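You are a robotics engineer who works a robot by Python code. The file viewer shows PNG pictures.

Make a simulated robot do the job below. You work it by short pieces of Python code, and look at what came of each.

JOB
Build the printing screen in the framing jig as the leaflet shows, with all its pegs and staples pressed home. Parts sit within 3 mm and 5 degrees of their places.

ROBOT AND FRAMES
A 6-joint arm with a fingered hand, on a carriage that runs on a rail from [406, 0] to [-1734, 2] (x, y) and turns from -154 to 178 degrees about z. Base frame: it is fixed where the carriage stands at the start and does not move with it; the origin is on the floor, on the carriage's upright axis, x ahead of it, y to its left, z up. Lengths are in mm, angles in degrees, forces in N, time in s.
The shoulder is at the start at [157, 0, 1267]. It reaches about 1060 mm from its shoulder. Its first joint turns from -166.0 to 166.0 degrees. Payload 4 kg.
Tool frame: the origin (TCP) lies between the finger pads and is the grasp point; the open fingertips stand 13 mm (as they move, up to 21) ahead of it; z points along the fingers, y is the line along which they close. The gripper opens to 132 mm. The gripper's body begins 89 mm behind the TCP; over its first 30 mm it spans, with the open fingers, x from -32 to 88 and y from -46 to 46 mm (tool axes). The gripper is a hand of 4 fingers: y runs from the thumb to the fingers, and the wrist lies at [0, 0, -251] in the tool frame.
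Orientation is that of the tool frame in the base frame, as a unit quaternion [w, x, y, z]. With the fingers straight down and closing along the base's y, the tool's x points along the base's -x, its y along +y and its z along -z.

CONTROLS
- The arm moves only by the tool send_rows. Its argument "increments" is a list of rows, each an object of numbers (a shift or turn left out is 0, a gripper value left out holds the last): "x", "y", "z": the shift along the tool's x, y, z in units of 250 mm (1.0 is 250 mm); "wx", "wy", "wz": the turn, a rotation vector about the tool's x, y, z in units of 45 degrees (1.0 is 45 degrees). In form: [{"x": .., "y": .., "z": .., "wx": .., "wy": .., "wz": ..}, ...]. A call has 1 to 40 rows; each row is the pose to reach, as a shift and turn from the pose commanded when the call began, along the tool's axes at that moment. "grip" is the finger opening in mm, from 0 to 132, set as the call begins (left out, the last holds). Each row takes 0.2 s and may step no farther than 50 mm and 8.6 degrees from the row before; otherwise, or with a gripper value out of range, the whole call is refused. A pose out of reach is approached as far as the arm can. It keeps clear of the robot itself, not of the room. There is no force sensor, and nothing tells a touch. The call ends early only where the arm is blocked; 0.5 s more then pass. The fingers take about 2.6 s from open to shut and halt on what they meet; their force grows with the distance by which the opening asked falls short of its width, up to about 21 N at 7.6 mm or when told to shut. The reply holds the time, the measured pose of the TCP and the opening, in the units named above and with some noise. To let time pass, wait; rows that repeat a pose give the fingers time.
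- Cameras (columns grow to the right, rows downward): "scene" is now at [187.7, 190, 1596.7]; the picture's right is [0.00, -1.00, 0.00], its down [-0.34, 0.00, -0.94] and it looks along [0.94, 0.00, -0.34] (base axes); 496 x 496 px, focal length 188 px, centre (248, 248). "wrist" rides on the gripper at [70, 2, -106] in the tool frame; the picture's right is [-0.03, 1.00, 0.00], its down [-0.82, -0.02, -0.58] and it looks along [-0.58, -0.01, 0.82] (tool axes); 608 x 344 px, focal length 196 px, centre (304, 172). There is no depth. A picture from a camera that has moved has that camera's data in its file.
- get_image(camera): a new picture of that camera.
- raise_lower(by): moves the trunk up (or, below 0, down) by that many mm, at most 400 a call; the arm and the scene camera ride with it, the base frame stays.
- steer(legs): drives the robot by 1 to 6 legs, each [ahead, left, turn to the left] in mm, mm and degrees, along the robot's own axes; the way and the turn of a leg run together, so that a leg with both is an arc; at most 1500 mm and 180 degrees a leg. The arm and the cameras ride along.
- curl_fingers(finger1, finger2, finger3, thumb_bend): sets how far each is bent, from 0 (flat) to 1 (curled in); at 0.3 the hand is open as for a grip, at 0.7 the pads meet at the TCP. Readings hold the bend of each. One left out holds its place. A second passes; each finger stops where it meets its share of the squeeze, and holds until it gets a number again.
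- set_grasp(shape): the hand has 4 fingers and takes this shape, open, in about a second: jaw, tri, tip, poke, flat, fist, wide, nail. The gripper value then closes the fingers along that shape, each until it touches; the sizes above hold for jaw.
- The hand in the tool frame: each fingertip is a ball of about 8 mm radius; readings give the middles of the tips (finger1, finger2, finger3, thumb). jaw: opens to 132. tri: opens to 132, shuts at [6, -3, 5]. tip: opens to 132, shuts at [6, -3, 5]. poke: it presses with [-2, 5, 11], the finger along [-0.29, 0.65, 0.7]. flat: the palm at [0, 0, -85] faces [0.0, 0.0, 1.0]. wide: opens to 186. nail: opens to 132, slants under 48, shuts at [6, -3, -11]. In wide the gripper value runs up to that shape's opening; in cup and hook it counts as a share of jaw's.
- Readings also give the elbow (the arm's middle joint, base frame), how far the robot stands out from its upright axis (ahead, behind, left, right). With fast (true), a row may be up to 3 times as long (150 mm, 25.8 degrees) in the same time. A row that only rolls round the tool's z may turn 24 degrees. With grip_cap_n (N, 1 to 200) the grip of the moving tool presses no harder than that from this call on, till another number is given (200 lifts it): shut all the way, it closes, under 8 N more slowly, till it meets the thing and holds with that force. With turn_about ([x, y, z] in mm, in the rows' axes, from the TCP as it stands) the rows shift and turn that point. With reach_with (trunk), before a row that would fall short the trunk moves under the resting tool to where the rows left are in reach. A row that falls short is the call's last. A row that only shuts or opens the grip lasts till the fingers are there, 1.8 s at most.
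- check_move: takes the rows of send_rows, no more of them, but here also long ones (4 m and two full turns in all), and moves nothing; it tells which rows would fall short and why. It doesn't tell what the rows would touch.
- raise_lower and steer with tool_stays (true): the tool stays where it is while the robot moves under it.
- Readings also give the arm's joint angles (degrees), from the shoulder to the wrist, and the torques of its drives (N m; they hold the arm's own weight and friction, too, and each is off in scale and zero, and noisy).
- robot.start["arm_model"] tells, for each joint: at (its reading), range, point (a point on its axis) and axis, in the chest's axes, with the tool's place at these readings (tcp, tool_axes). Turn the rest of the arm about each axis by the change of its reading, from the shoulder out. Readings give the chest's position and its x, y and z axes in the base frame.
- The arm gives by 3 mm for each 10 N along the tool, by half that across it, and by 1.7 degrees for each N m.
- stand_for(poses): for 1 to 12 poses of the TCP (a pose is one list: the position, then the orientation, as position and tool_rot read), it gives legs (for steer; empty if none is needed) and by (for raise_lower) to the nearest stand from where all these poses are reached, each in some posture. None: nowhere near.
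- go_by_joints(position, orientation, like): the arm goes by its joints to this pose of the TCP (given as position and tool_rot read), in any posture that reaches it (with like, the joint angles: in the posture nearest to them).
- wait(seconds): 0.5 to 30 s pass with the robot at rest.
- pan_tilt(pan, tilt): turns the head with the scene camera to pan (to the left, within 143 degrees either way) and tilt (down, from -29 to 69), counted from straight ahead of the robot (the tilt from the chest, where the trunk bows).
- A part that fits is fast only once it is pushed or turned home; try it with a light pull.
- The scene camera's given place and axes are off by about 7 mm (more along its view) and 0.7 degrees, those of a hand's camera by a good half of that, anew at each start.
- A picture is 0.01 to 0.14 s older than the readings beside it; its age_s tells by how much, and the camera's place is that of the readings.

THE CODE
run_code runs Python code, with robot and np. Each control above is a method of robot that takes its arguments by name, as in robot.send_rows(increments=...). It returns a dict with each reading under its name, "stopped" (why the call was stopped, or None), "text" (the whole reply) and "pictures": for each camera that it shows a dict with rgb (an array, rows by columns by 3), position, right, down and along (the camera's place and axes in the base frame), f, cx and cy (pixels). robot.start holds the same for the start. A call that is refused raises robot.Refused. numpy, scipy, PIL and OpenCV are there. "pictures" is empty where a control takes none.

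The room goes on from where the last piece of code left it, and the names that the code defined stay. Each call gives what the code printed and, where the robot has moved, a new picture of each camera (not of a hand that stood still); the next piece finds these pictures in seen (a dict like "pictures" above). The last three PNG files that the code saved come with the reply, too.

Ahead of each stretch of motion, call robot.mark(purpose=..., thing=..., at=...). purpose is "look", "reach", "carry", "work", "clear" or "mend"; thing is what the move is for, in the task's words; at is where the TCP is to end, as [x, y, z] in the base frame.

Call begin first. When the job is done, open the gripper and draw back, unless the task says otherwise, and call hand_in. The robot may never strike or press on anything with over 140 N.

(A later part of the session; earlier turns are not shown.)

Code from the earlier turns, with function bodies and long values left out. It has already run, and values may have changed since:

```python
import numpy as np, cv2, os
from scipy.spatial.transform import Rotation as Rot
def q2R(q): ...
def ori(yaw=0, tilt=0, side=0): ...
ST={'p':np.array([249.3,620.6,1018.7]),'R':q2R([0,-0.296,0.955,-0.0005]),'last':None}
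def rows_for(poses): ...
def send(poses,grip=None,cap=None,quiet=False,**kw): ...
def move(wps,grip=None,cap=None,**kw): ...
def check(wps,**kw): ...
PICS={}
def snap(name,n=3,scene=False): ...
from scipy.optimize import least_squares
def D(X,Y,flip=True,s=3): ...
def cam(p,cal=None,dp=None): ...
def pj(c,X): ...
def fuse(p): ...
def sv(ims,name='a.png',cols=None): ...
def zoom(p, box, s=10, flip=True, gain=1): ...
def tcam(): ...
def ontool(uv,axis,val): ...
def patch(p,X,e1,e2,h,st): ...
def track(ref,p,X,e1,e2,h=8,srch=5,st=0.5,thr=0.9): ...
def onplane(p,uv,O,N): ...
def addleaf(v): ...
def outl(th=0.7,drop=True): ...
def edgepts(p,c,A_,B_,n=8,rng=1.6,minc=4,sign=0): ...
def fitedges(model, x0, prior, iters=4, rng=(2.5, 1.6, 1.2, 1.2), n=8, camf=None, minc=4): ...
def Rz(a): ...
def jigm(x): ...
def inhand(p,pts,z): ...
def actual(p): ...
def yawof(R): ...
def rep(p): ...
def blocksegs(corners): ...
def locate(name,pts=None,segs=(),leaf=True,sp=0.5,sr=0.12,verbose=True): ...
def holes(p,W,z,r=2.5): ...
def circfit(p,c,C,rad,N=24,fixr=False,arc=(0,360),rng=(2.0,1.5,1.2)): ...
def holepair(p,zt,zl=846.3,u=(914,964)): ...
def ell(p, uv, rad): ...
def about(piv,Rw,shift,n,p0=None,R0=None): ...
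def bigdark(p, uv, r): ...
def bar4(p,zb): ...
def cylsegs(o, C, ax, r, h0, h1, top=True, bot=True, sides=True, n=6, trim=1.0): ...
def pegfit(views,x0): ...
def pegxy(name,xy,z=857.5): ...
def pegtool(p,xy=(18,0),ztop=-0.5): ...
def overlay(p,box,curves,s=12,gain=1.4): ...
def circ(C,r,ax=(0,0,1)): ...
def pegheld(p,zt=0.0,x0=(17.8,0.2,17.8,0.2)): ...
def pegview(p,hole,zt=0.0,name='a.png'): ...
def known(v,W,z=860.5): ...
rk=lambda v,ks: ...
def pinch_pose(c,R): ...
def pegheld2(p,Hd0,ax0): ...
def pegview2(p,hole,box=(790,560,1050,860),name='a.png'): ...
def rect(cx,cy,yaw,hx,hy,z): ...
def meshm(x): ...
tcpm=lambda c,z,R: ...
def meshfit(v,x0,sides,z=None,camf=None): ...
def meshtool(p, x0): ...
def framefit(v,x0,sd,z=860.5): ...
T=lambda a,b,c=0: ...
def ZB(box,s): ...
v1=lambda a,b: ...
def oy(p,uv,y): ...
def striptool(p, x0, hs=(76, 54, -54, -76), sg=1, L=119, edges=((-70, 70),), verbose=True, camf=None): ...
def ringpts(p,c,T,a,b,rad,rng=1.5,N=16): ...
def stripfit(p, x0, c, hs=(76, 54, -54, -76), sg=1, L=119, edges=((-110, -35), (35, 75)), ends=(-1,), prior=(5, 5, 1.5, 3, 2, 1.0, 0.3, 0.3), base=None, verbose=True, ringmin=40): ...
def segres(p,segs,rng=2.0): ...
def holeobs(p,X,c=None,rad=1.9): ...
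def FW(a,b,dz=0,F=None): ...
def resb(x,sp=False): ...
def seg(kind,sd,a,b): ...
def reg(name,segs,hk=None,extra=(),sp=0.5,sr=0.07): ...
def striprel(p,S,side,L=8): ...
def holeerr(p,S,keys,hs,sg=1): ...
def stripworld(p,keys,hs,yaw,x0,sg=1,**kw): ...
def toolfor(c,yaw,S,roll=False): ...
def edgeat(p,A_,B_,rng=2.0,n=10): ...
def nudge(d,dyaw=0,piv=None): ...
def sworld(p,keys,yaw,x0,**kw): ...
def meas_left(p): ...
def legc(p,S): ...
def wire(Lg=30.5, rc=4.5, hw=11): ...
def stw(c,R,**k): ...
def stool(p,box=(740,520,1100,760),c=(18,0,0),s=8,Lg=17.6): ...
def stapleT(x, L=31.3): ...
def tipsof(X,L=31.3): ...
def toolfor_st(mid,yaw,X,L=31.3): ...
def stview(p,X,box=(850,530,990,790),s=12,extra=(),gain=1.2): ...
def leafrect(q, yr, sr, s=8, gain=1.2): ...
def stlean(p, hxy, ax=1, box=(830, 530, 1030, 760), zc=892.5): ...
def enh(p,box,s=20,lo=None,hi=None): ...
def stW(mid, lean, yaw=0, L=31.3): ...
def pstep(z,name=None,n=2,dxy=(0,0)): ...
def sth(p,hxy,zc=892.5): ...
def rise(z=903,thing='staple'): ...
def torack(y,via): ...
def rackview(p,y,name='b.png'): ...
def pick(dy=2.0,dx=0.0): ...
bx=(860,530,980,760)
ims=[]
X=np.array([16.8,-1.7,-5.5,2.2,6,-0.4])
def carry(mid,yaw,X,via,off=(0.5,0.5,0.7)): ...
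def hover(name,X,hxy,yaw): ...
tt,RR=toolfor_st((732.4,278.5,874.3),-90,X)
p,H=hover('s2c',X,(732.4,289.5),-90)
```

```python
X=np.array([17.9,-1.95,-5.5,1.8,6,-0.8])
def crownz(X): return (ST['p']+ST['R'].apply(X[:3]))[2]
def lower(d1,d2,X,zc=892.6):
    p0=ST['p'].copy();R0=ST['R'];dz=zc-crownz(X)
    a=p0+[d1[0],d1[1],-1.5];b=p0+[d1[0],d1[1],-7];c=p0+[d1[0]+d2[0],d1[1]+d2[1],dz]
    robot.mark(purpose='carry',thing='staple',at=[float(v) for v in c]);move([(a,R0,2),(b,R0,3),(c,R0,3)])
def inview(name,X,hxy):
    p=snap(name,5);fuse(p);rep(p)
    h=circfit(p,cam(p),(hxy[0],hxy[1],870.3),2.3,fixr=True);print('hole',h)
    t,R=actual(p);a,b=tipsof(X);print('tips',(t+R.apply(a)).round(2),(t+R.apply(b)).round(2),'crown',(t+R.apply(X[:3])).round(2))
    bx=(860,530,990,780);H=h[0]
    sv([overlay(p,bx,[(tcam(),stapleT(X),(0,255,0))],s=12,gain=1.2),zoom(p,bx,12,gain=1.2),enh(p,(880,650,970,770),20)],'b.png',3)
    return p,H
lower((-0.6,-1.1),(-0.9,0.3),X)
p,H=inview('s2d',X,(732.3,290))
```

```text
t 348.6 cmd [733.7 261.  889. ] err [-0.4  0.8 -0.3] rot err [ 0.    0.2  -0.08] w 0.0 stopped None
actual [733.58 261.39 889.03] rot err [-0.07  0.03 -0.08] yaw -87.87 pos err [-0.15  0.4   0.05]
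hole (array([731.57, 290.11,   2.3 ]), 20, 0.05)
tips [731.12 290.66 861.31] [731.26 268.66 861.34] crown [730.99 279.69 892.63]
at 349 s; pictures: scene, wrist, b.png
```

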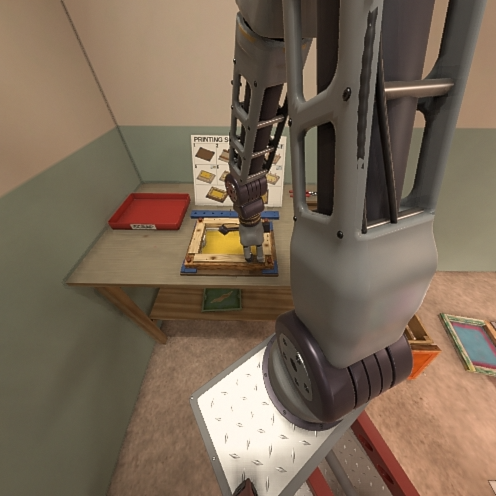

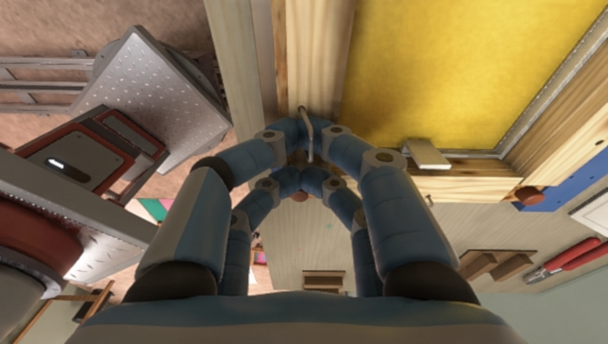

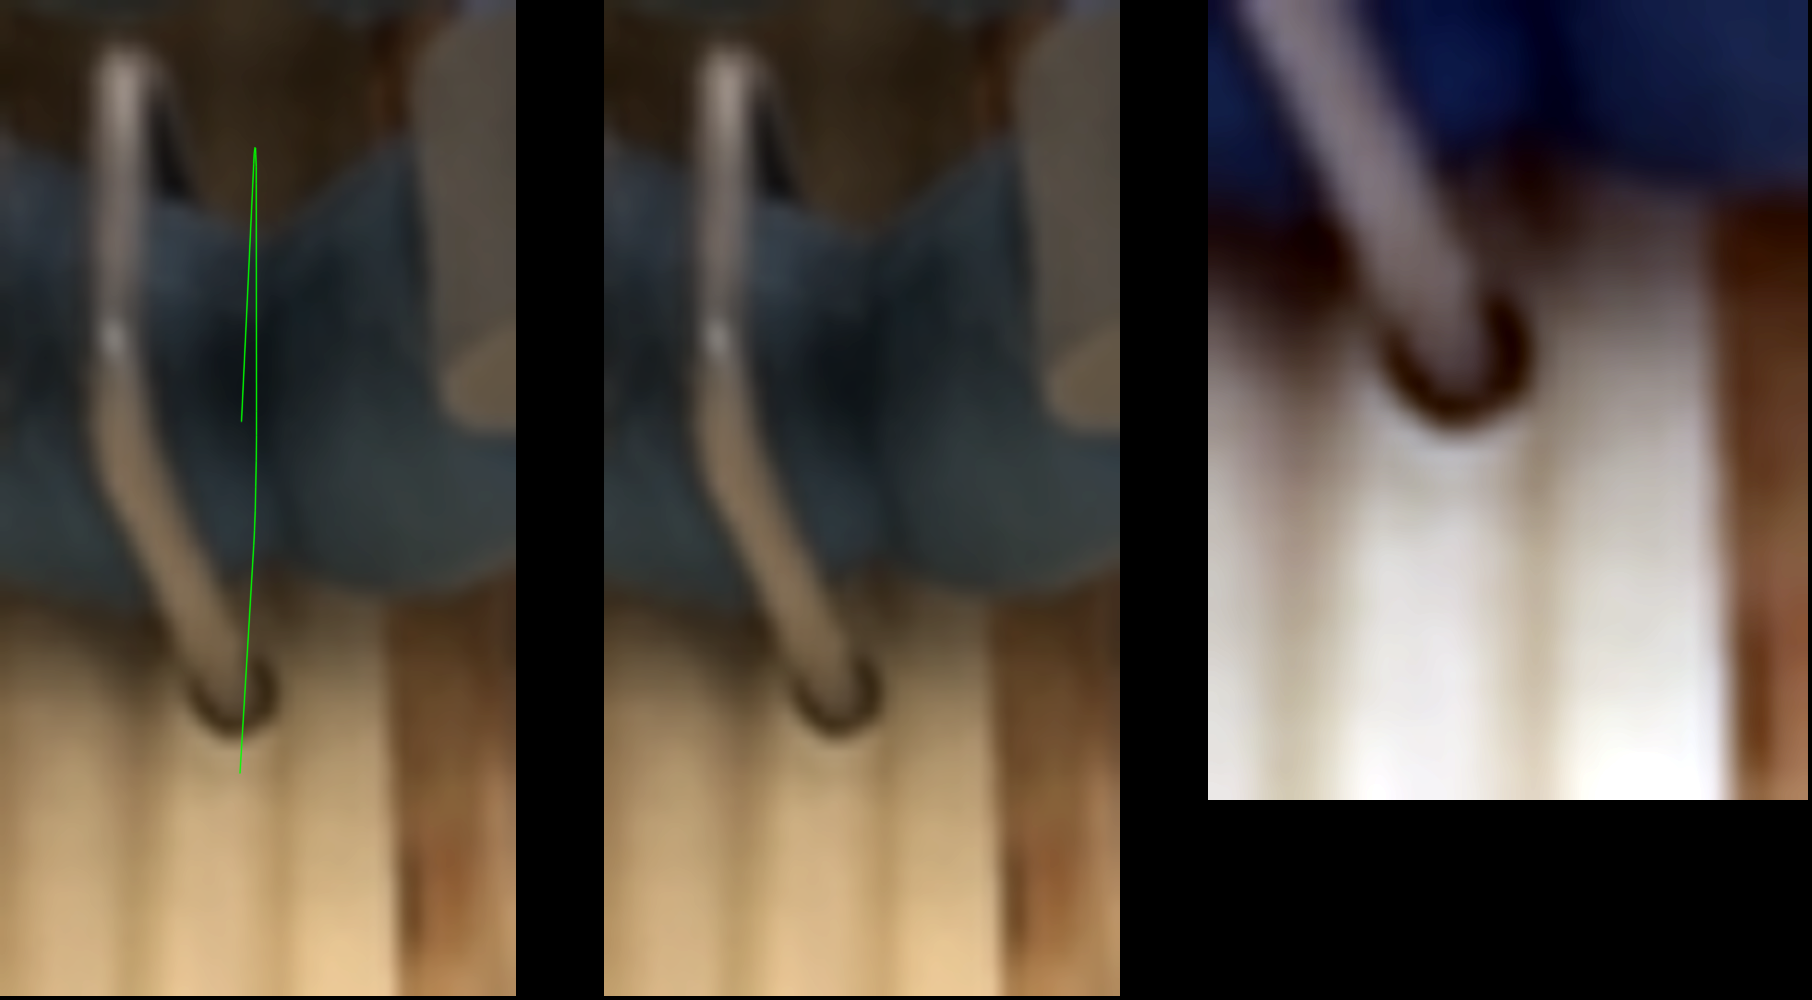

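```python
def ZP(box,s):
    u0,v0=D(box[2],box[3]);u1,v1=D(box[0],box[1]);u0,v0,u1,v1=int(u0),int(v0),int(u1),int(v1)
    return lambda x,y:np.array([u1-x/s,v1-y/s])
def wdense(X):
    W_=stapleT(X);d=np.r_[0,np.cumsum(np.linalg.norm(np.diff(W_,axis=0),axis=1))];t=np.linspace(0,d[-1],400)
    return np.stack([np.interp(t,d,W_[:,i]) for i in range(3)],1)
def fitst(p,bx,s,near,crown,far,top,extra=None,X0=None):
    z=ZP(bx,s)
    def f(X):
        W_=wdense(X);q=pj(tcam(),W_);r=[]
        for pts,sl in((near,slice(0,170)),(crown,slice(140,260)),(far,slice(240,400))):
            for pt in pts:
                u=z(*pt);Q=q[sl];i=np.argmin(np.linalg.norm(Q-u,axis=1));i=min(i,len(Q)-2);tt=Q[i+1]-Q[i];tt/=np.linalg.norm(tt)
                r.append(((u-Q[i])@[-tt[1],tt[0]])/0.3)
        if top is not None: r.append((q[:,1].max()+1.5*196/115-z(0,top)[1])/0.4)
        if extra: r+=list(extra(X))
        return np.array(r)
    s_=least_squares(f,X0);return s_.x,s_.fun.round(1)
bx=(860,530,990,780);t,R=actual(p)
def ex(X):
    W_=t+R.apply(stapleT(X));a,b=W_[0],W_[1];k=(870.3-a[2])/(b[2]-a[2]);c=a+k*(b-a)
    return [(c[0]-H[0])/0.6,(c[1]-H[1])/0.6,(X[4]-6)/15,(X[2]+10)/10]
Xf,res=fitst(p,bx,12,[(122,450),(152,520),(187,600),(228,690)],[(122,100),(118,220),(115,340)],[(160,100),(180,170)],48,ex,np.array([18,4,-12,0,6,12.]))
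print(Xf.round(1),res);a,b=tipsof(Xf);print('tips',(t+R.apply(a)).round(1),(t+R.apply(b)).round(1),'crown',(t+R.apply(Xf[:3])).round(1))
far=(H[0],H[1]-22,870.3)
sv([overlay(p,(800,500,1030,780),[(tcam(),stapleT(Xf),(0,255,0)),(cam(p),[far,(far[0],far[1],872.3)],(255,0,0))],s=10,gain=1.8),zoom(p,(800,500,1030,780),10,gain=2.5)],'b.png',2)
```

```text
[ 16.5   4.5 -10.6   1.3   6.7  11.8] [ 0.   0.3 -0.2 -0.4 -1.6 -0.5  0.8 -1.5 -0.1  0.9  0.2  0.2  0.  -0.1]
tips [731.  290.2 867.2] [730.8 268.2 867.2] crown [737.5 279.1 897.8]
at 349 s; pictures: b.png
```

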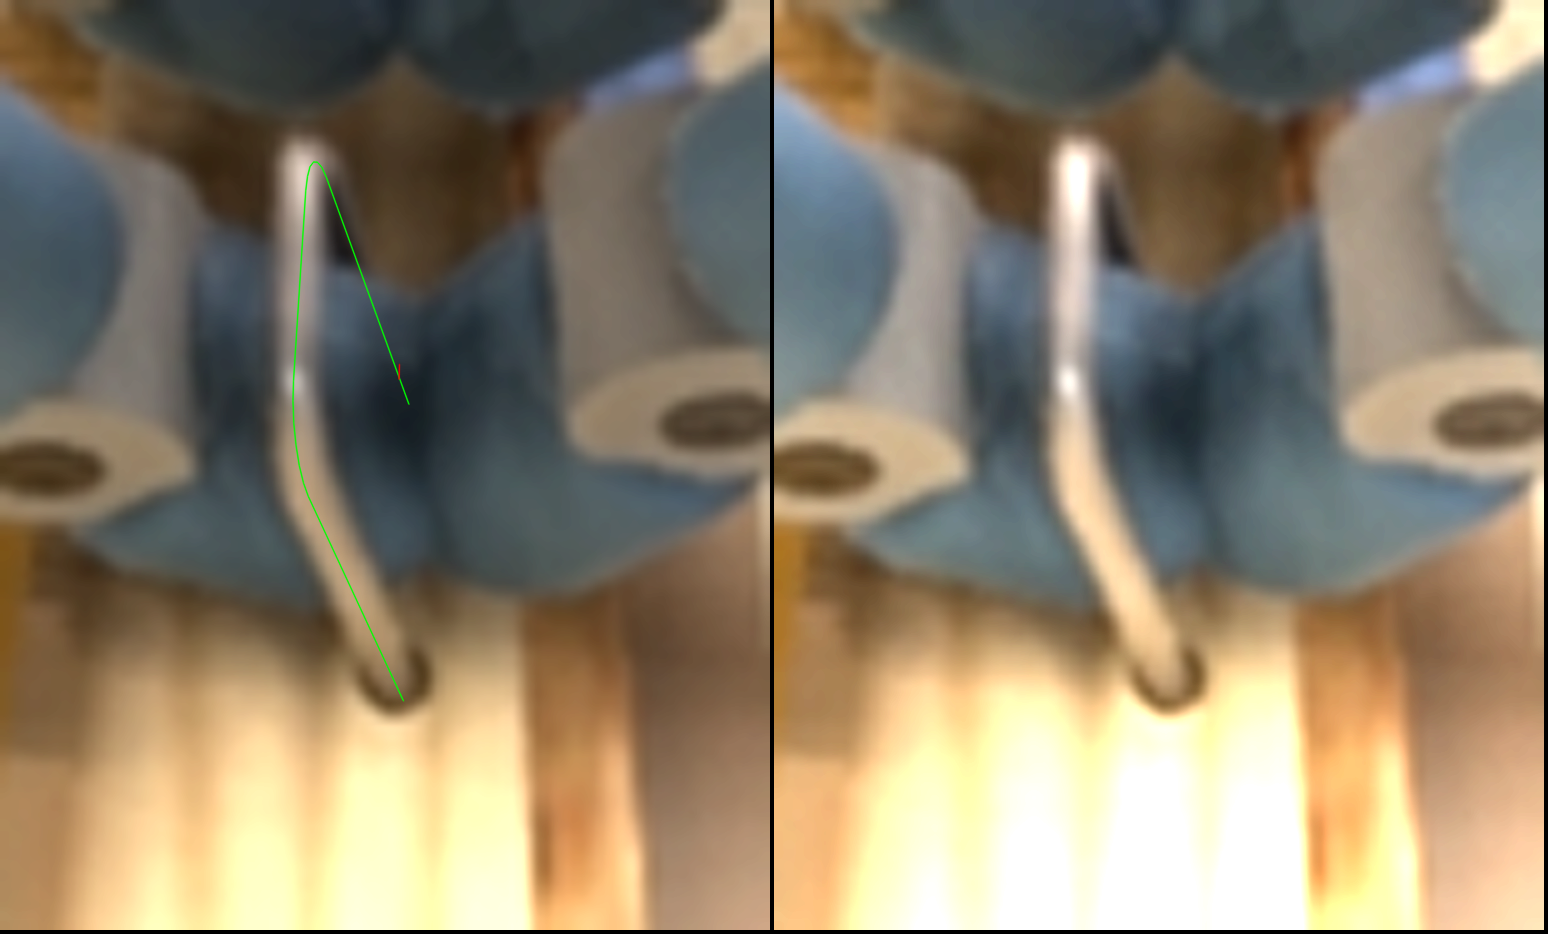

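```python
g=ST['p']+ST['R'].apply(X[:3]);Rw=Rot.from_euler('y',-15,degrees=True);print(g,Rw.apply([1,0,0]))
ps=about(g,Rw,(0.2,-0.2,-0.6),4)
robot.mark(purpose='mend',thing='staple',at=[float(v) for v in ps[-1][0]]);send(ps)
X4=X.copy();X4[5]=15
p,H=inview('s2e',X4,(731.8,290))
```

```text
[731.10818809 279.28375332 892.6       ] [0.96592583 0.         0.25881905]
t 349.9 cmd [734.8 260.8 889.2] err [ 0.4  0.2 -0.8] rot err [ 0.05  4.63 -0.24] w 0.0 stopped None
clock: 349.9
position: [735.2, 261.0, 888.4]
tool_rot: [0.1, 0.695, 0.712, 0.024]
gripper_width: 0.0
shape: jaw
bend: [0.73, 0.72, 0.7, 0.7]
fingertips: [[17.9, 2.0, 3.6], [-17.8, 3.6, 5.0], [-17.8, -7.3, 5.1], [17.8, -6.0, 4.8]]
joint angles: [10.0, 15.0, 0.0, 146.7, -40.7, 15.0, 62.1]
joint torques: [-2.05, -17.66, 0.64, -5.61, -0.24, 0.11, 0.18]
elbow: [547.9, 223.3, 1479.5]
out of reach, approached as far as the arm can: row 4 (row 4: joint 3 at its end (1 is at the shoulder); short by 2.0 mm and 5.0 degrees)
joints allow a turn about the tool's z of: [110.0, -230.0]
trunk travel left (down, up): [-394.0, 234.0]
robot x, y, heading: [179.0, -0.2, 34.1]
stands out: [659.0, 1839.0, 1321.0, 367.0]
chest position: [413.1, 161.3, 1079.9]
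chest axes: [[0.8246, 0.5657, 0.0], [-0.5657, 0.8246, 0.0], [0.0, 0.0, 1.0]]
head pan, tilt: [-33.9, 48.0]
Traceback (most recent call last):
  File "code208", line 3, in <module>
    robot.mark(purpose='mend',thing='staple',at=[float(v) for v in ps[-1][0]]);send(ps)
                                                                               ~~~~^^^^
  File "code6", line 41, in send
    print(r['text']);raise RuntimeError('short')
                     ^^^^^^^^^^^^^^^^^^^^^^^^^^^
RuntimeError: short
at 350 s; pictures: scene, wrist
```

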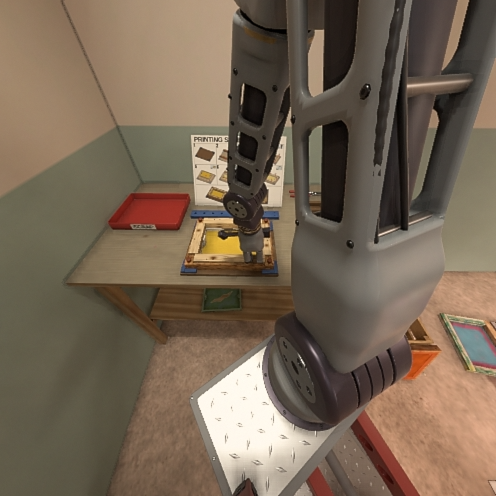

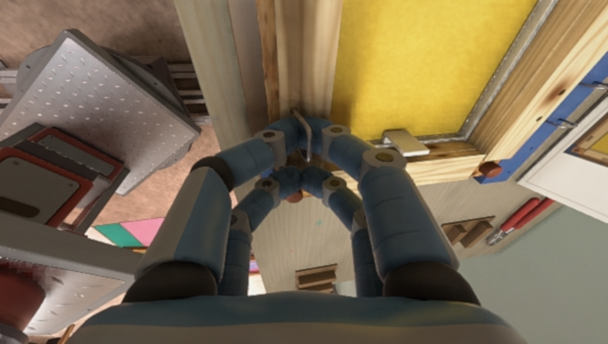

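```python
print(robot.check_move(increments=[dict(x=0)])['text'])
r=ST['last'];mp,mR=np.array(r['position']),q2R(r['tool_rot'])
print([(mp+mR.apply(f)).round(1) for f in r['fingertips']])
print([(ST['p']+ST['R'].apply(f)).round(1) for f in r['fingertips']])
X4=X.copy();X4[5]=10
p,H=inview('s2e',X4,(731.8,290))
```

```text
every row is in reach
fingertips at the last pose, as now bent (base frame): [[738.0, 279.0, 883.0], [740.0, 243.0, 887.0], [729.0, 243.0, 885.0], [730.0, 279.0, 881.0]]
[array([737.5, 278.5, 883.3]), array([739.9, 242.9, 886.1]), array([729.2, 242.5, 884.1]), array([729.9, 278. , 880.7])]
[array([737.4, 278.3, 884.2]), array([739.7, 242.7, 887.3]), array([729.2, 242.3, 884.4]), array([730. , 277.8, 881.1])]
actual [735.98 261.46 888.97] rot err [ 0.05  4.49 -0.14] yaw -89.07 pos err [ 1.21  0.67 -0.22]
hole (array([732.51, 289.67,   2.3 ]), 19, 0.17)
tips [733.05 290.62 860.71] [732.72 268.62 860.81] crown [732.79 279.76 892.06]
at 350 s; pictures: scene, wrist, b.png
```

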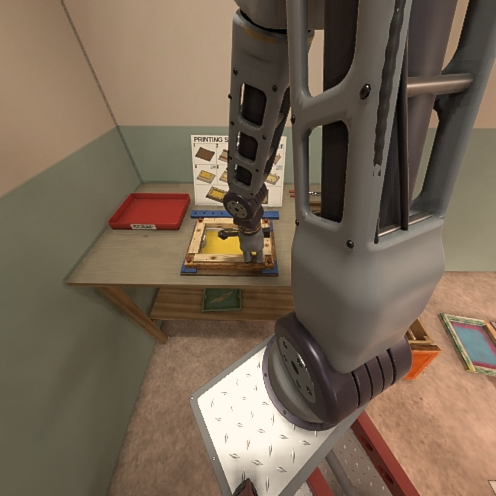

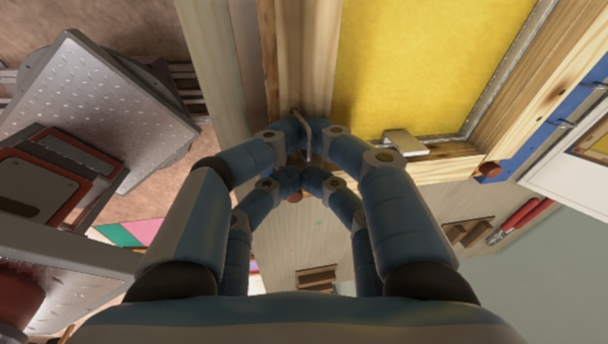

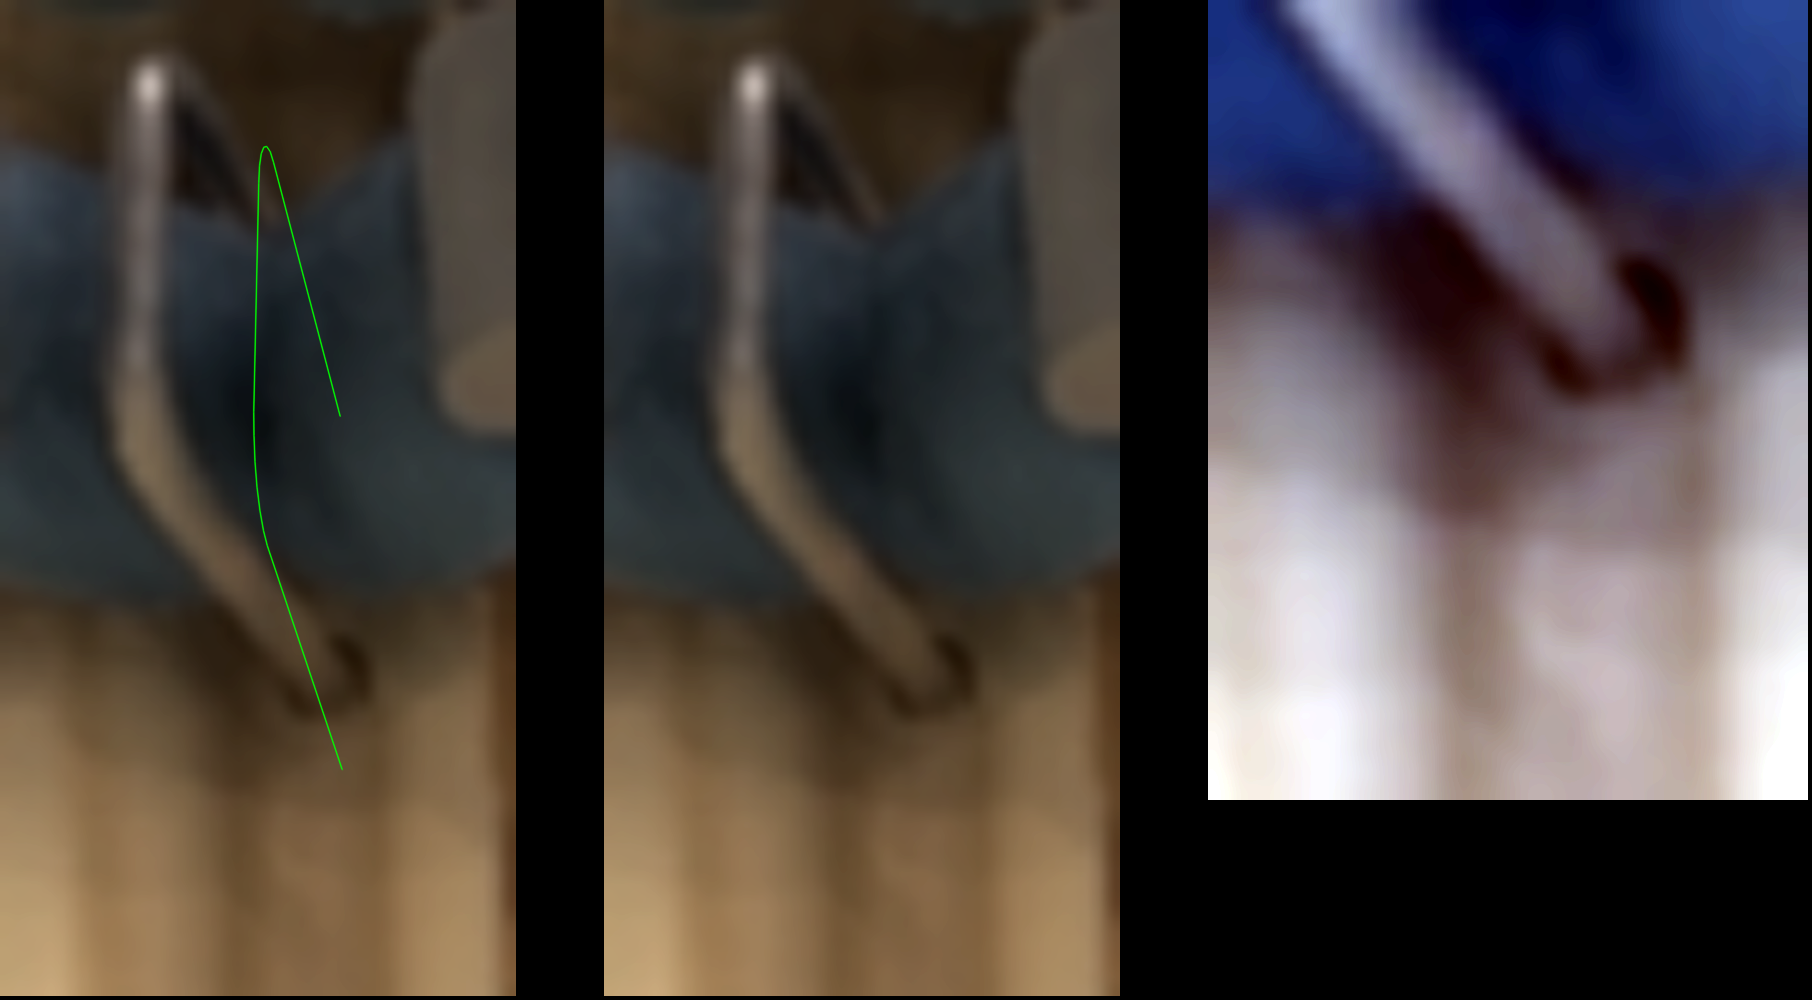

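```python
import re,json
def resync():
    tips=np.array(ST['last']['fingertips']);rng=np.random.default_rng(0);obs=[]
    for k in range(30):
        d=np.array([rng.uniform(-120,120),rng.uniform(20,120),rng.uniform(-120,-10)])
        tx=robot.check_move(increments=[dict(x=d[0]/250,y=d[1]/250,z=d[2]/250)])['text']
        m=re.search(r'base frame\): (\[\[.*\]\])',tx)
        if m and tx.startswith('every'): obs.append((d,np.array(json.loads(m.group(1)))))
    R0=q2R(ST['last']['tool_rot'])
    f=lambda x:np.concatenate([(x[:3]+(Rot.from_rotvec(x[3:])*R0).apply(tips+d)-o).ravel() for d,o in obs])
    s=least_squares(f,np.r_[ST['last']['position'],0,0,0]);print(len(obs),s.x[:3].round(2),np.degrees(s.x[3:]).round(2),s.fun.std().round(2))
    ST['p']=s.x[:3];ST['R']=Rot.from_rotvec(s.x[3:])*R0
resync()
t,R=actual(p)
def ex(X):
    W_=t+R.apply(stapleT(X));a,b=W_[0],W_[1];k=(870.3-a[2])/(b[2]-a[2]);c=a+k*(b-a)
    return [(c[0]-H[0])/0.6,(c[1]-H[1])/0.6,(X[4]-6)/30,(X[2]+10)/10]
Xf,res=fitst(p,bx,12,[(150,455),(200,525),(260,600),(325,680)],[(146,130),(142,230),(138,340)],[(210,125),(255,205)],55,ex,np.array([18,4,-12,0,6,20.]))
print(Xf.round(1),res);a,b=tipsof(Xf);print('tips',(t+R.apply(a)).round(1),(t+R.apply(b)).round(1),'crown',(t+R.apply(Xf[:3])).round(1),H)
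far=(H[0],H[1]-22,870.3)
sv([overlay(p,(800,500,1030,780),[(tcam(),stapleT(Xf),(0,255,0)),(cam(p),[far,(far[0],far[1],872.3)],(255,0,0))],s=10,gain=2),zoom(p,(800,500,1030,780),10,gain=3)],'b.png',2)
# direction of the strip
for k in ['s2c','s2d','s2e']:
    q=PICS[k]
    try: print(k,holes(q,[(732.4,397.5),(732.4,419.5)],870.3))
    except Exception as e: print(k,e)
```

```text
30 [735.34 261.29 888.74] [-0.2   0.01  0.1 ] 0.34
[16.6  3.5 -9.6  1.2  5.6 21.1] [-0.1  0.3 -0.1 -0.2 -1.  -0.3  0.6 -1.2  0.3  0.7  0.1  0.1 -0.   0. ]
tips [731.8 289.7 866.2] [731.3 267.7 866.6] crown [737.4 279.1 897.1] [732.51 289.67   2.3 ]
s2c cannot convert float NaN to integer
s2d cannot convert float NaN to integer
s2e cannot convert float NaN to integer
at 350 s; pictures: scene, wrist, b.png
```

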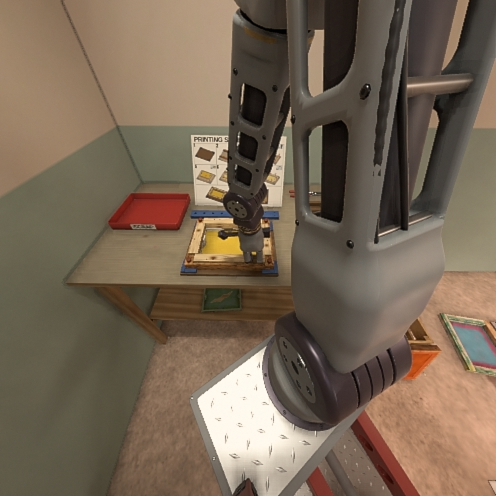

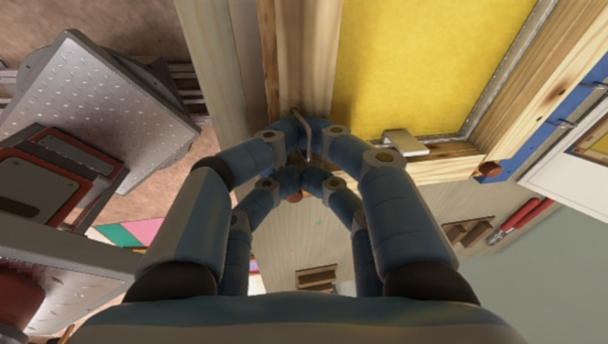

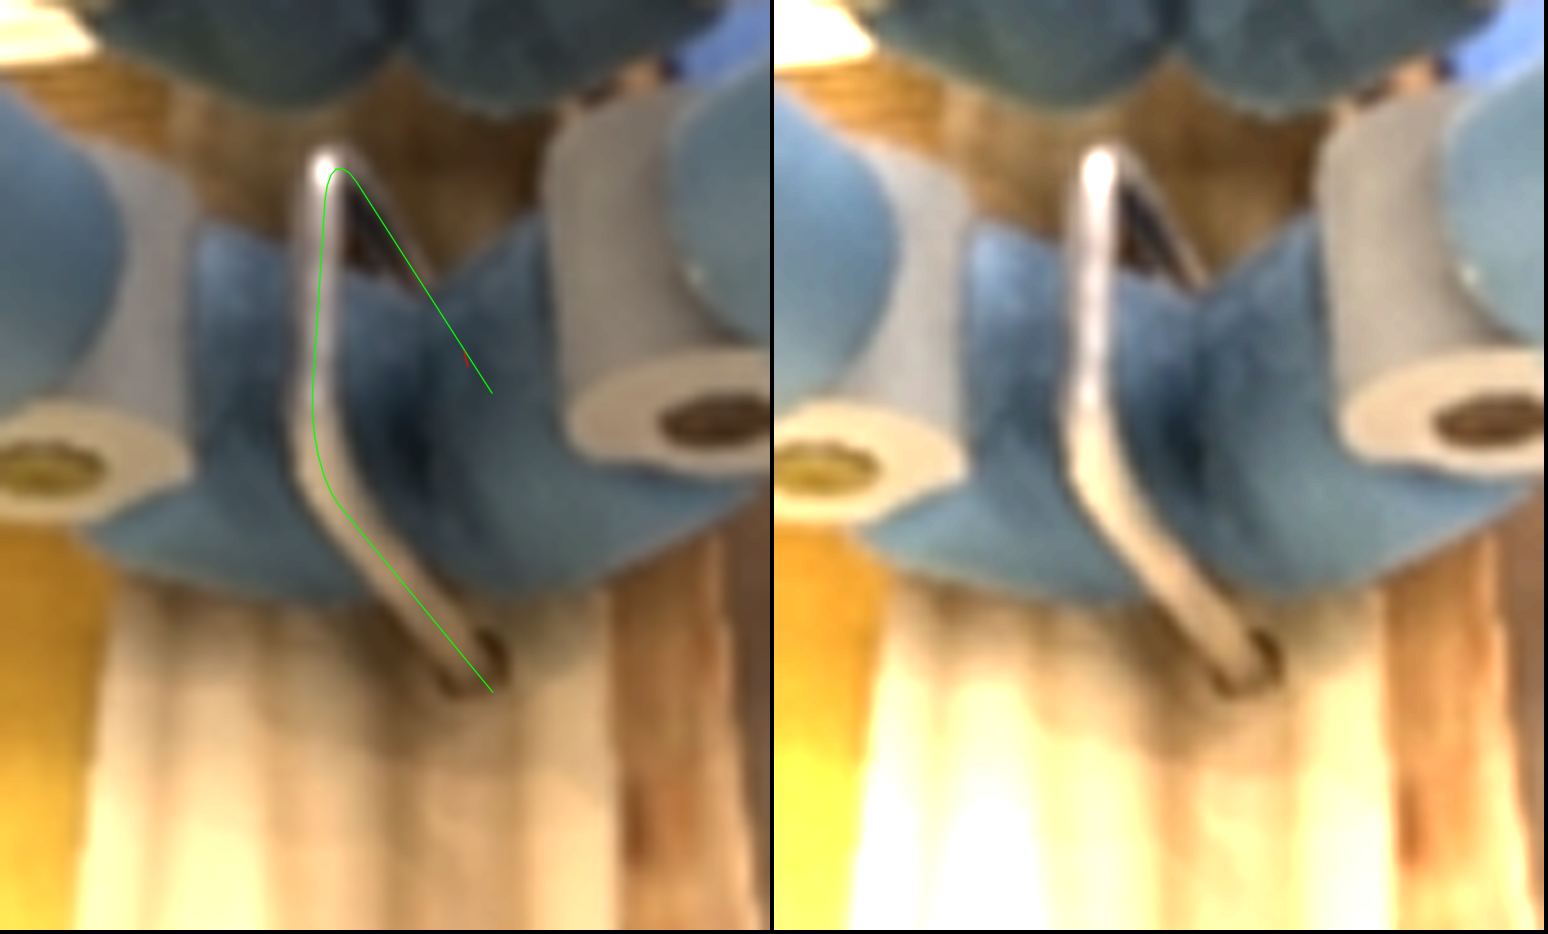

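```python
ims=[]
for k in ['s2b','n5','s2a','t8']:
    q=PICS[k];print(k,q['tips']);ims.append(zoom(q,(560,400,1000,720),6,gain=1.3))
sv(ims,'b.png',2)
print(robot.start['arm_model'])
```

```text
s2b [[18.0, 1.2, 4.1], [-17.8, 3.6, 5.0], [-17.8, -7.3, 5.1], [17.8, -6.0, 4.8]]
n5 [[18.5, 10.7, 5.2], [-17.8, 9.8, 5.6], [-18.0, -11.0, 5.8], [18.3, -11.1, 4.3]]
s2a [[17.9, 13.8, 5.5], [-17.7, 14.7, 5.2], [-17.5, -15.6, 4.7], [18.8, -15.5, 4.7]]
t8 [[17.9, 20.3, 4.3], [-17.8, 19.6, 4.1], [-17.6, -20.2, 5.5], [17.5, -19.5, 5.4]]
{'at': [-81.02, 38.94, 0.0, 101.53, -0.01, 39.53, -8.98], 'range': [[-164.0, 164.0], [-84.0, 118.0], [0.0, 0.0], [2.0, 147.0], [-164.0, 164.0], [-115.0, 115.0], [-172.0, 172.0]], 'point': [[0.0, 0.0, -162.5], [0.0, 0.0, 0.0], [12.5, 79.0, 98.9], [46.4, 294.0, 304.6], [63.2, 400.1, 237.3], [88.6, 560.9, 40.2], [88.6, 560.9, -29.8]], 'axis': [[0.0, 0.0, -1.0], [-0.9878, 0.156, 0.0], [0.0, 0.0, 0.0], [-0.9878, 0.156, 0.0], [0.0993, 0.6288, -0.7712], [-0.9878, 0.1559, -0.0001], [0.0001, 0.0001, -1.0]], 'slides': [False, False, False, False, False, False, False], 'tcp': [88.6, 560.9, -211.2], 'tool_axes': [[-1.0, -0.0001, -0.0001], [-0.0001, 1.0, 0.0001], [0.0001, 0.0001, -1.0]]}
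at 350 s; pictures: b.png
```

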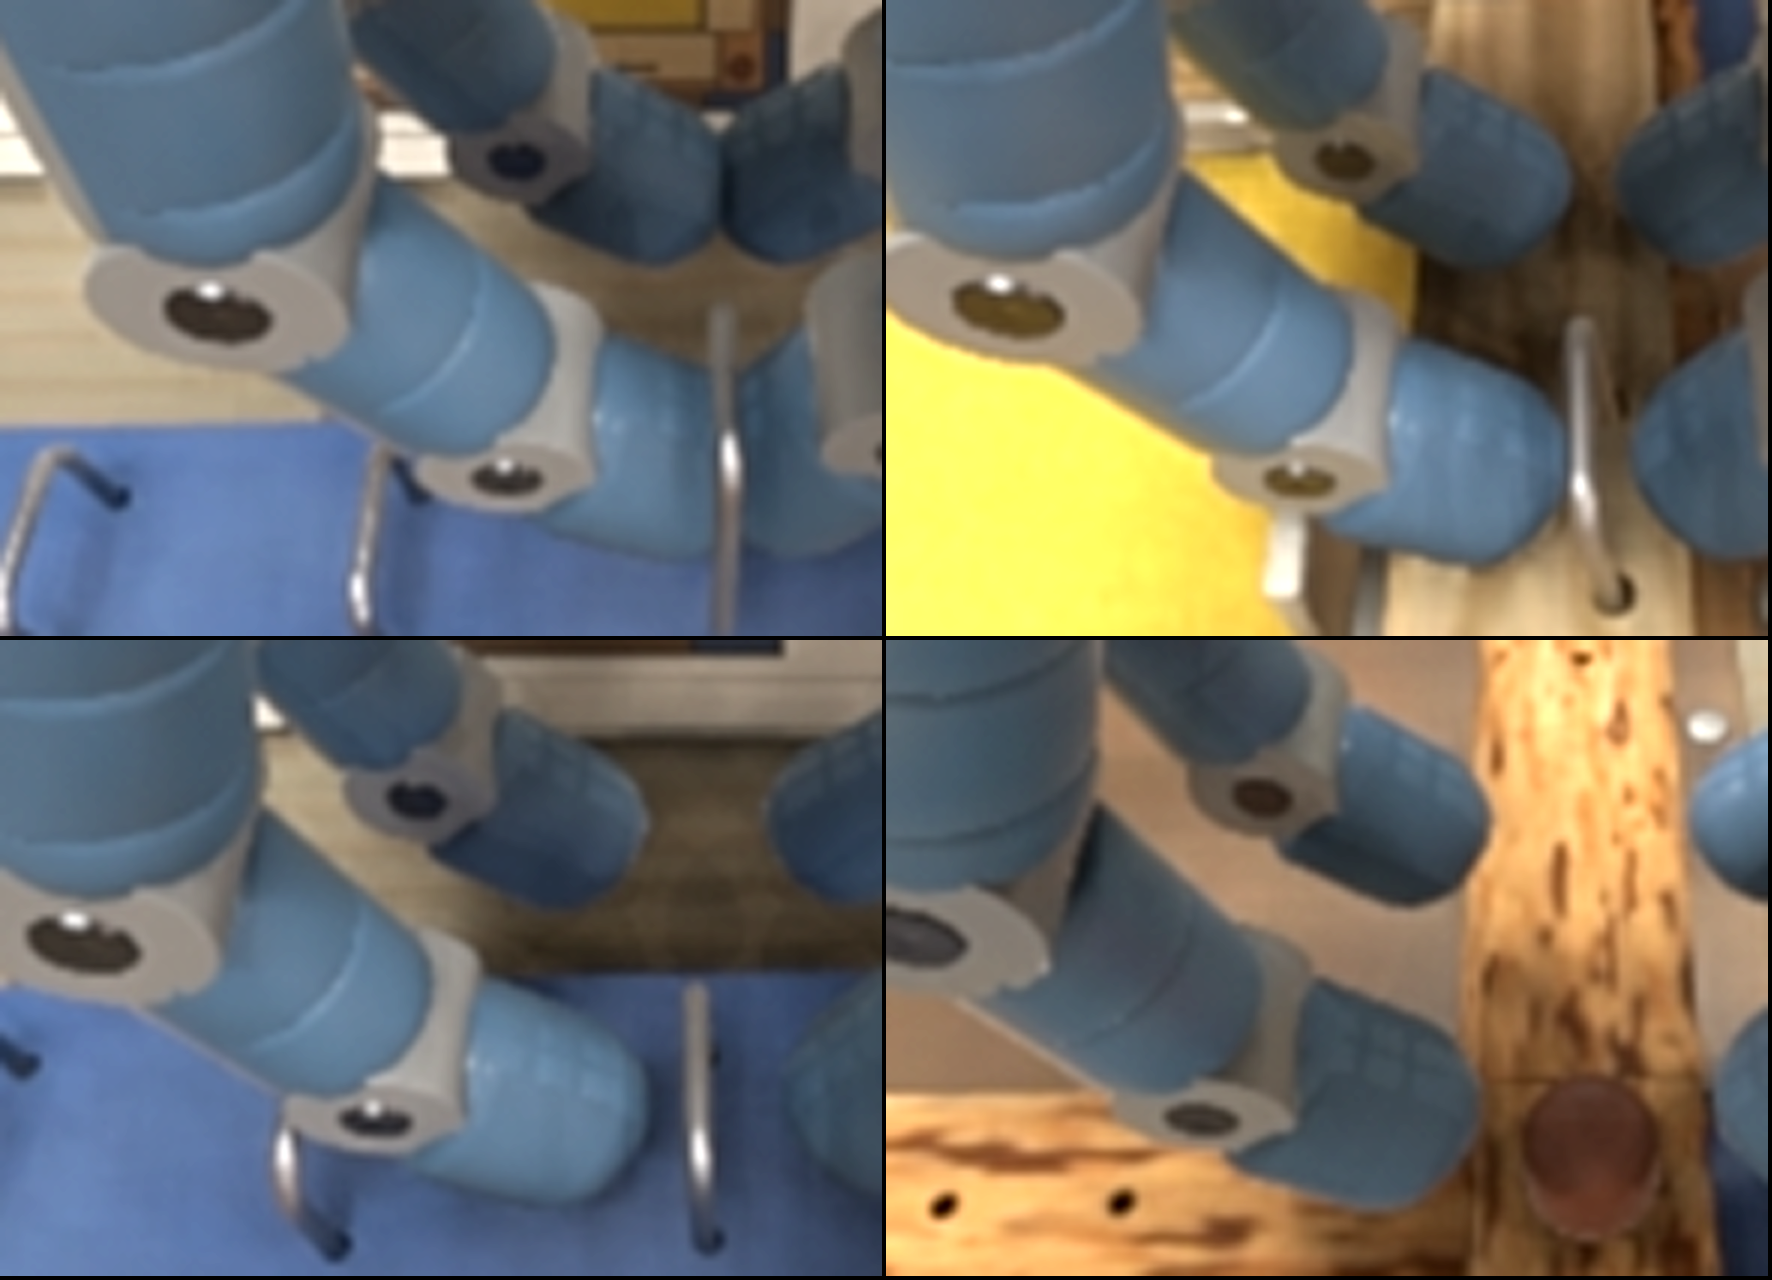

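```python
g=ST['p']+ST['R'].apply(X[:3]);Rw=Rot.from_euler('y',-1.2,degrees=True)
ps=about(g,Rw,(6.0,0,0.2),3)
print(robot.check_move(increments=rows_for(ps))['text'])
assert robot.check_move(increments=rows_for(ps))['text'].startswith('every')
robot.mark(purpose='mend',thing='staple',at=[float(v) for v in ps[-1][0]]);send(ps)
X4=X.copy();X4[5]=23
p,H=inview('s2f',X4,(732.3,289.7))
```

```text
every row is in reach
fingertips at the last pose, as now bent (base frame): [[744.0, 279.0, 884.0], [746.0, 243.0, 887.0], [736.0, 243.0, 885.0], [736.0, 279.0, 881.0]]
t 350.8 cmd [741.4 261.3 889. ] err [ 1.  0. -1.] rot err [0.27 0.3  0.13] w 0.0 stopped None
actual [742.74 261.58 888.72] rot err [0.22 0.26 0.14] yaw -89.03 pos err [ 1.34  0.29 -0.29]
hole (array([732.88, 289.55,   2.3 ]), 17, 0.06)
tips [733.37 290.69 861.  ] [732.59 268.7  861.29] crown [739.47 279.87 891.77]
at 351 s; pictures: scene, wrist, b.png
```

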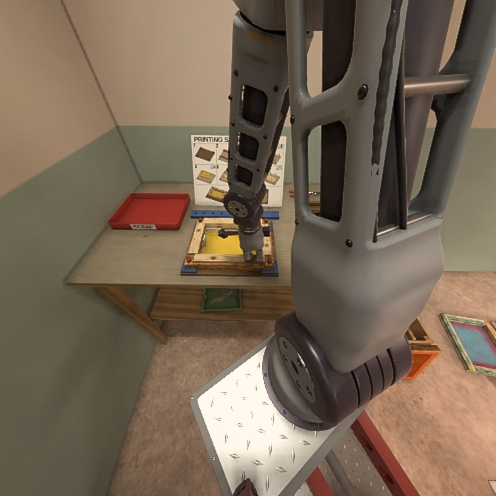

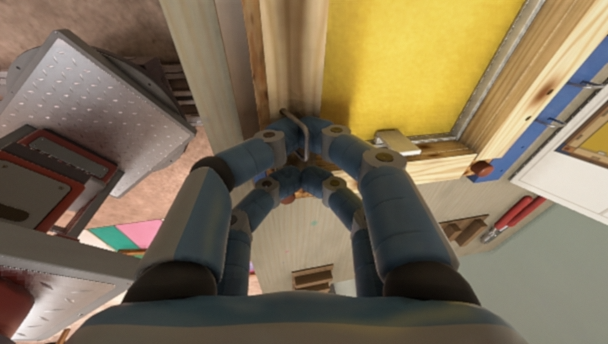

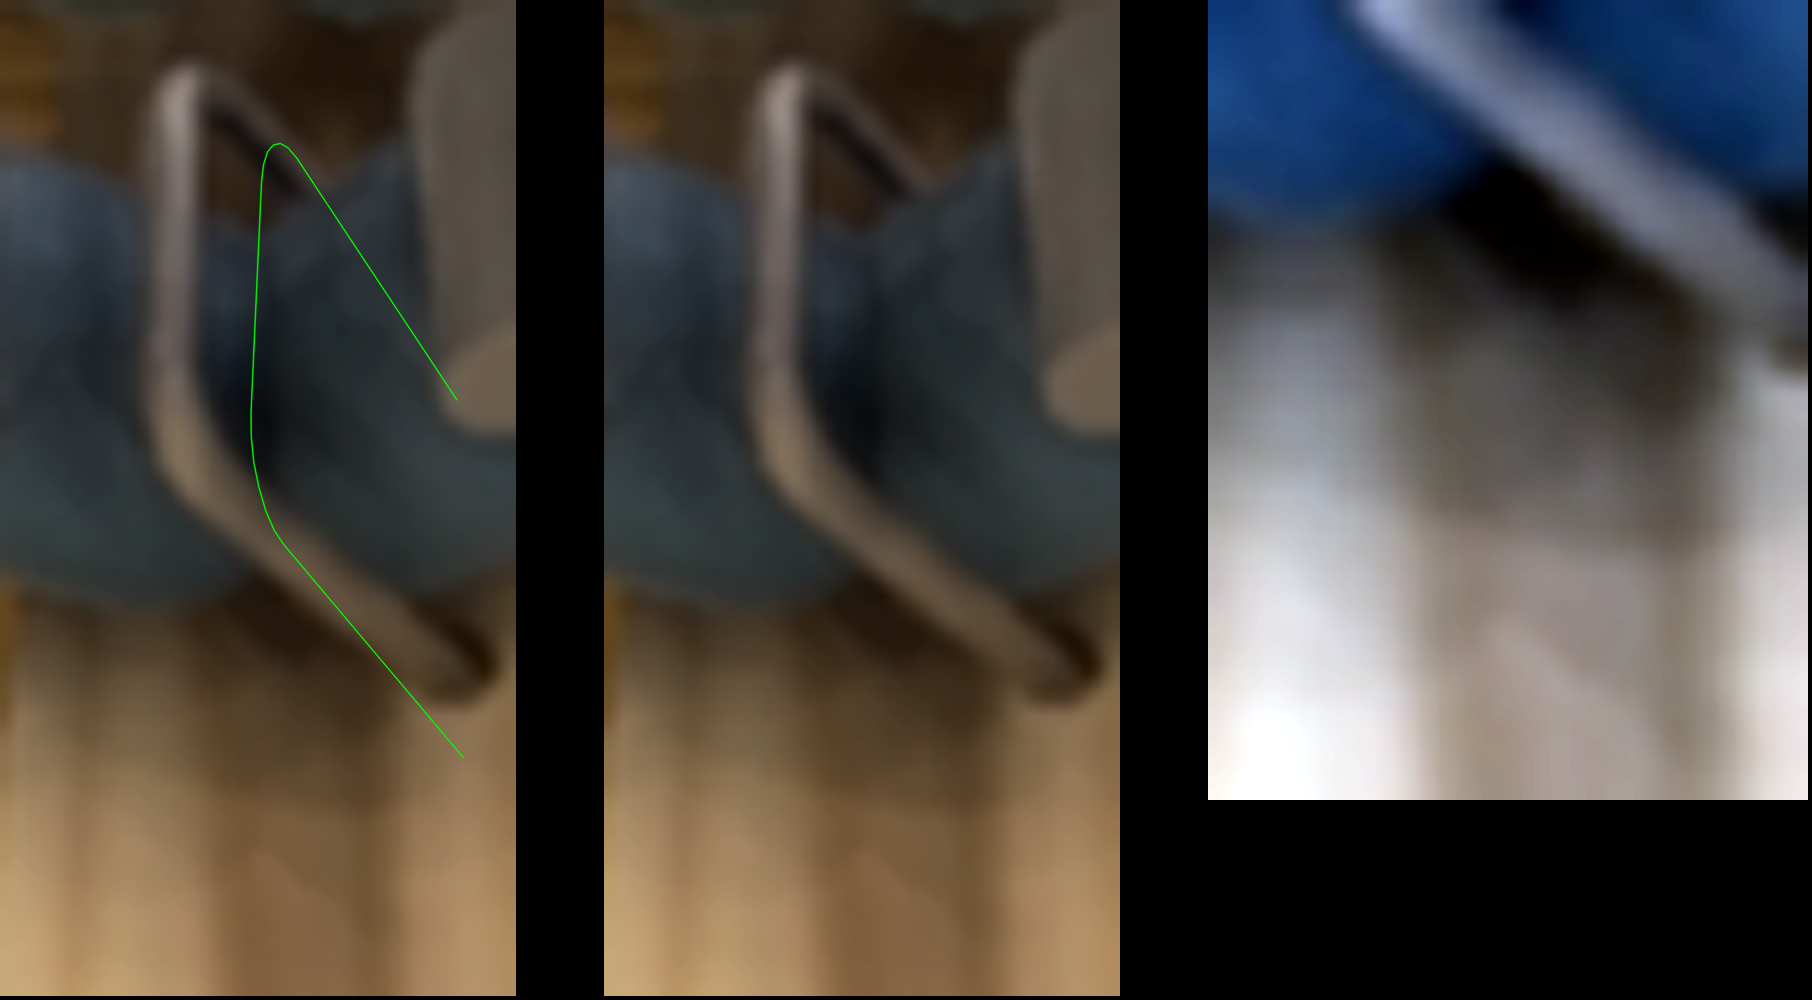

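```python
t,R=actual(p)
for pr in [(6,30),(0,0.3),(6,0.3),(12,0.3)]:
    def ex(X):
        W_=t+R.apply(stapleT(X));a,b=W_[0],W_[1];k=(870.3-a[2])/(b[2]-a[2]);c=a+k*(b-a)
        return [(c[0]-H[0])/0.6,(c[1]-H[1])/0.6,(X[4]-pr[0])/pr[1],(X[2]+10)/10]
    Xf,res=fitst(p,bx,12,[(190,462),(260,525),(340,585),(430,655)],[(179,130),(176,230),(173,340)],[(240,115),(305,175)],62,ex,np.array([18,2,-9,0,6,30.]))
    print(Xf.round(1),res);a,b=tipsof(Xf);print('tips',(t+R.apply(a)).round(1),(t+R.apply(b)).round(1),'crown',(t+R.apply(Xf[:3])).round(1),H)
    if pr[1]>1: Xb=Xf
far=(H[0],H[1]-22,870.3)
sv([overlay(p,(820,500,1050,780),[(tcam(),stapleT(Xb),(0,255,0)),(cam(p),[far,(far[0],far[1],872.3)],(255,0,0))],s=11,gain=2),zoom(p,(820,500,1050,780),11,gain=3)],'b.png',2)
```

```text
[17.   2.  -8.8  0.   4.6 32.4] [-0.6  0.4  0.3 -0.4 -0.3  0.1  0.5  0.1 -0.2  0.1  0.2  0.3 -0.   0.1]
tips [731.4 289.6 866.2] [731.2 267.6 867. ] crown [742.7 279.5 895.8] [732.88 289.55   2.3 ]
[ 18.5   1.9 -10.8   0.2   0.2  29.6] [-0.7  2.1  0.7 -1.4  0.8 -0.1 -1.  -0.  -0.1  1.3  0.7 -0.6  0.8 -0.1]
tips [732.1 288.8 866.9] [732.4 266.9 869.2] crown [742.2 281.1 897.6] [732.88 289.55   2.3 ]
[16.5  2.  -8.2 -0.1  5.9 33.2] [-0.6 -0.1  0.1 -0.2 -0.7  0.1  1.   0.2 -0.3 -0.2  0.2  0.5 -0.2  0.2]
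tips [731.3 289.8 866.1] [730.8 267.8 866.4] crown [742.8 278.9 895.2] [732.88 289.55   2.3 ]
[14.7  2.  -5.7 -0.7 11.6 36.5] [-1.5 -1.8 -0.2  1.  -2.4  0.4  3.6  0.3 -0.4 -1.9  0.   1.3 -1.3  0.4]
tips [730.7 290.8 865.7] [729.4 268.9 864. ] crown [743.4 276.8 893. ] [732.88 289.55   2.3 ]
at 351 s; pictures: b.png
```

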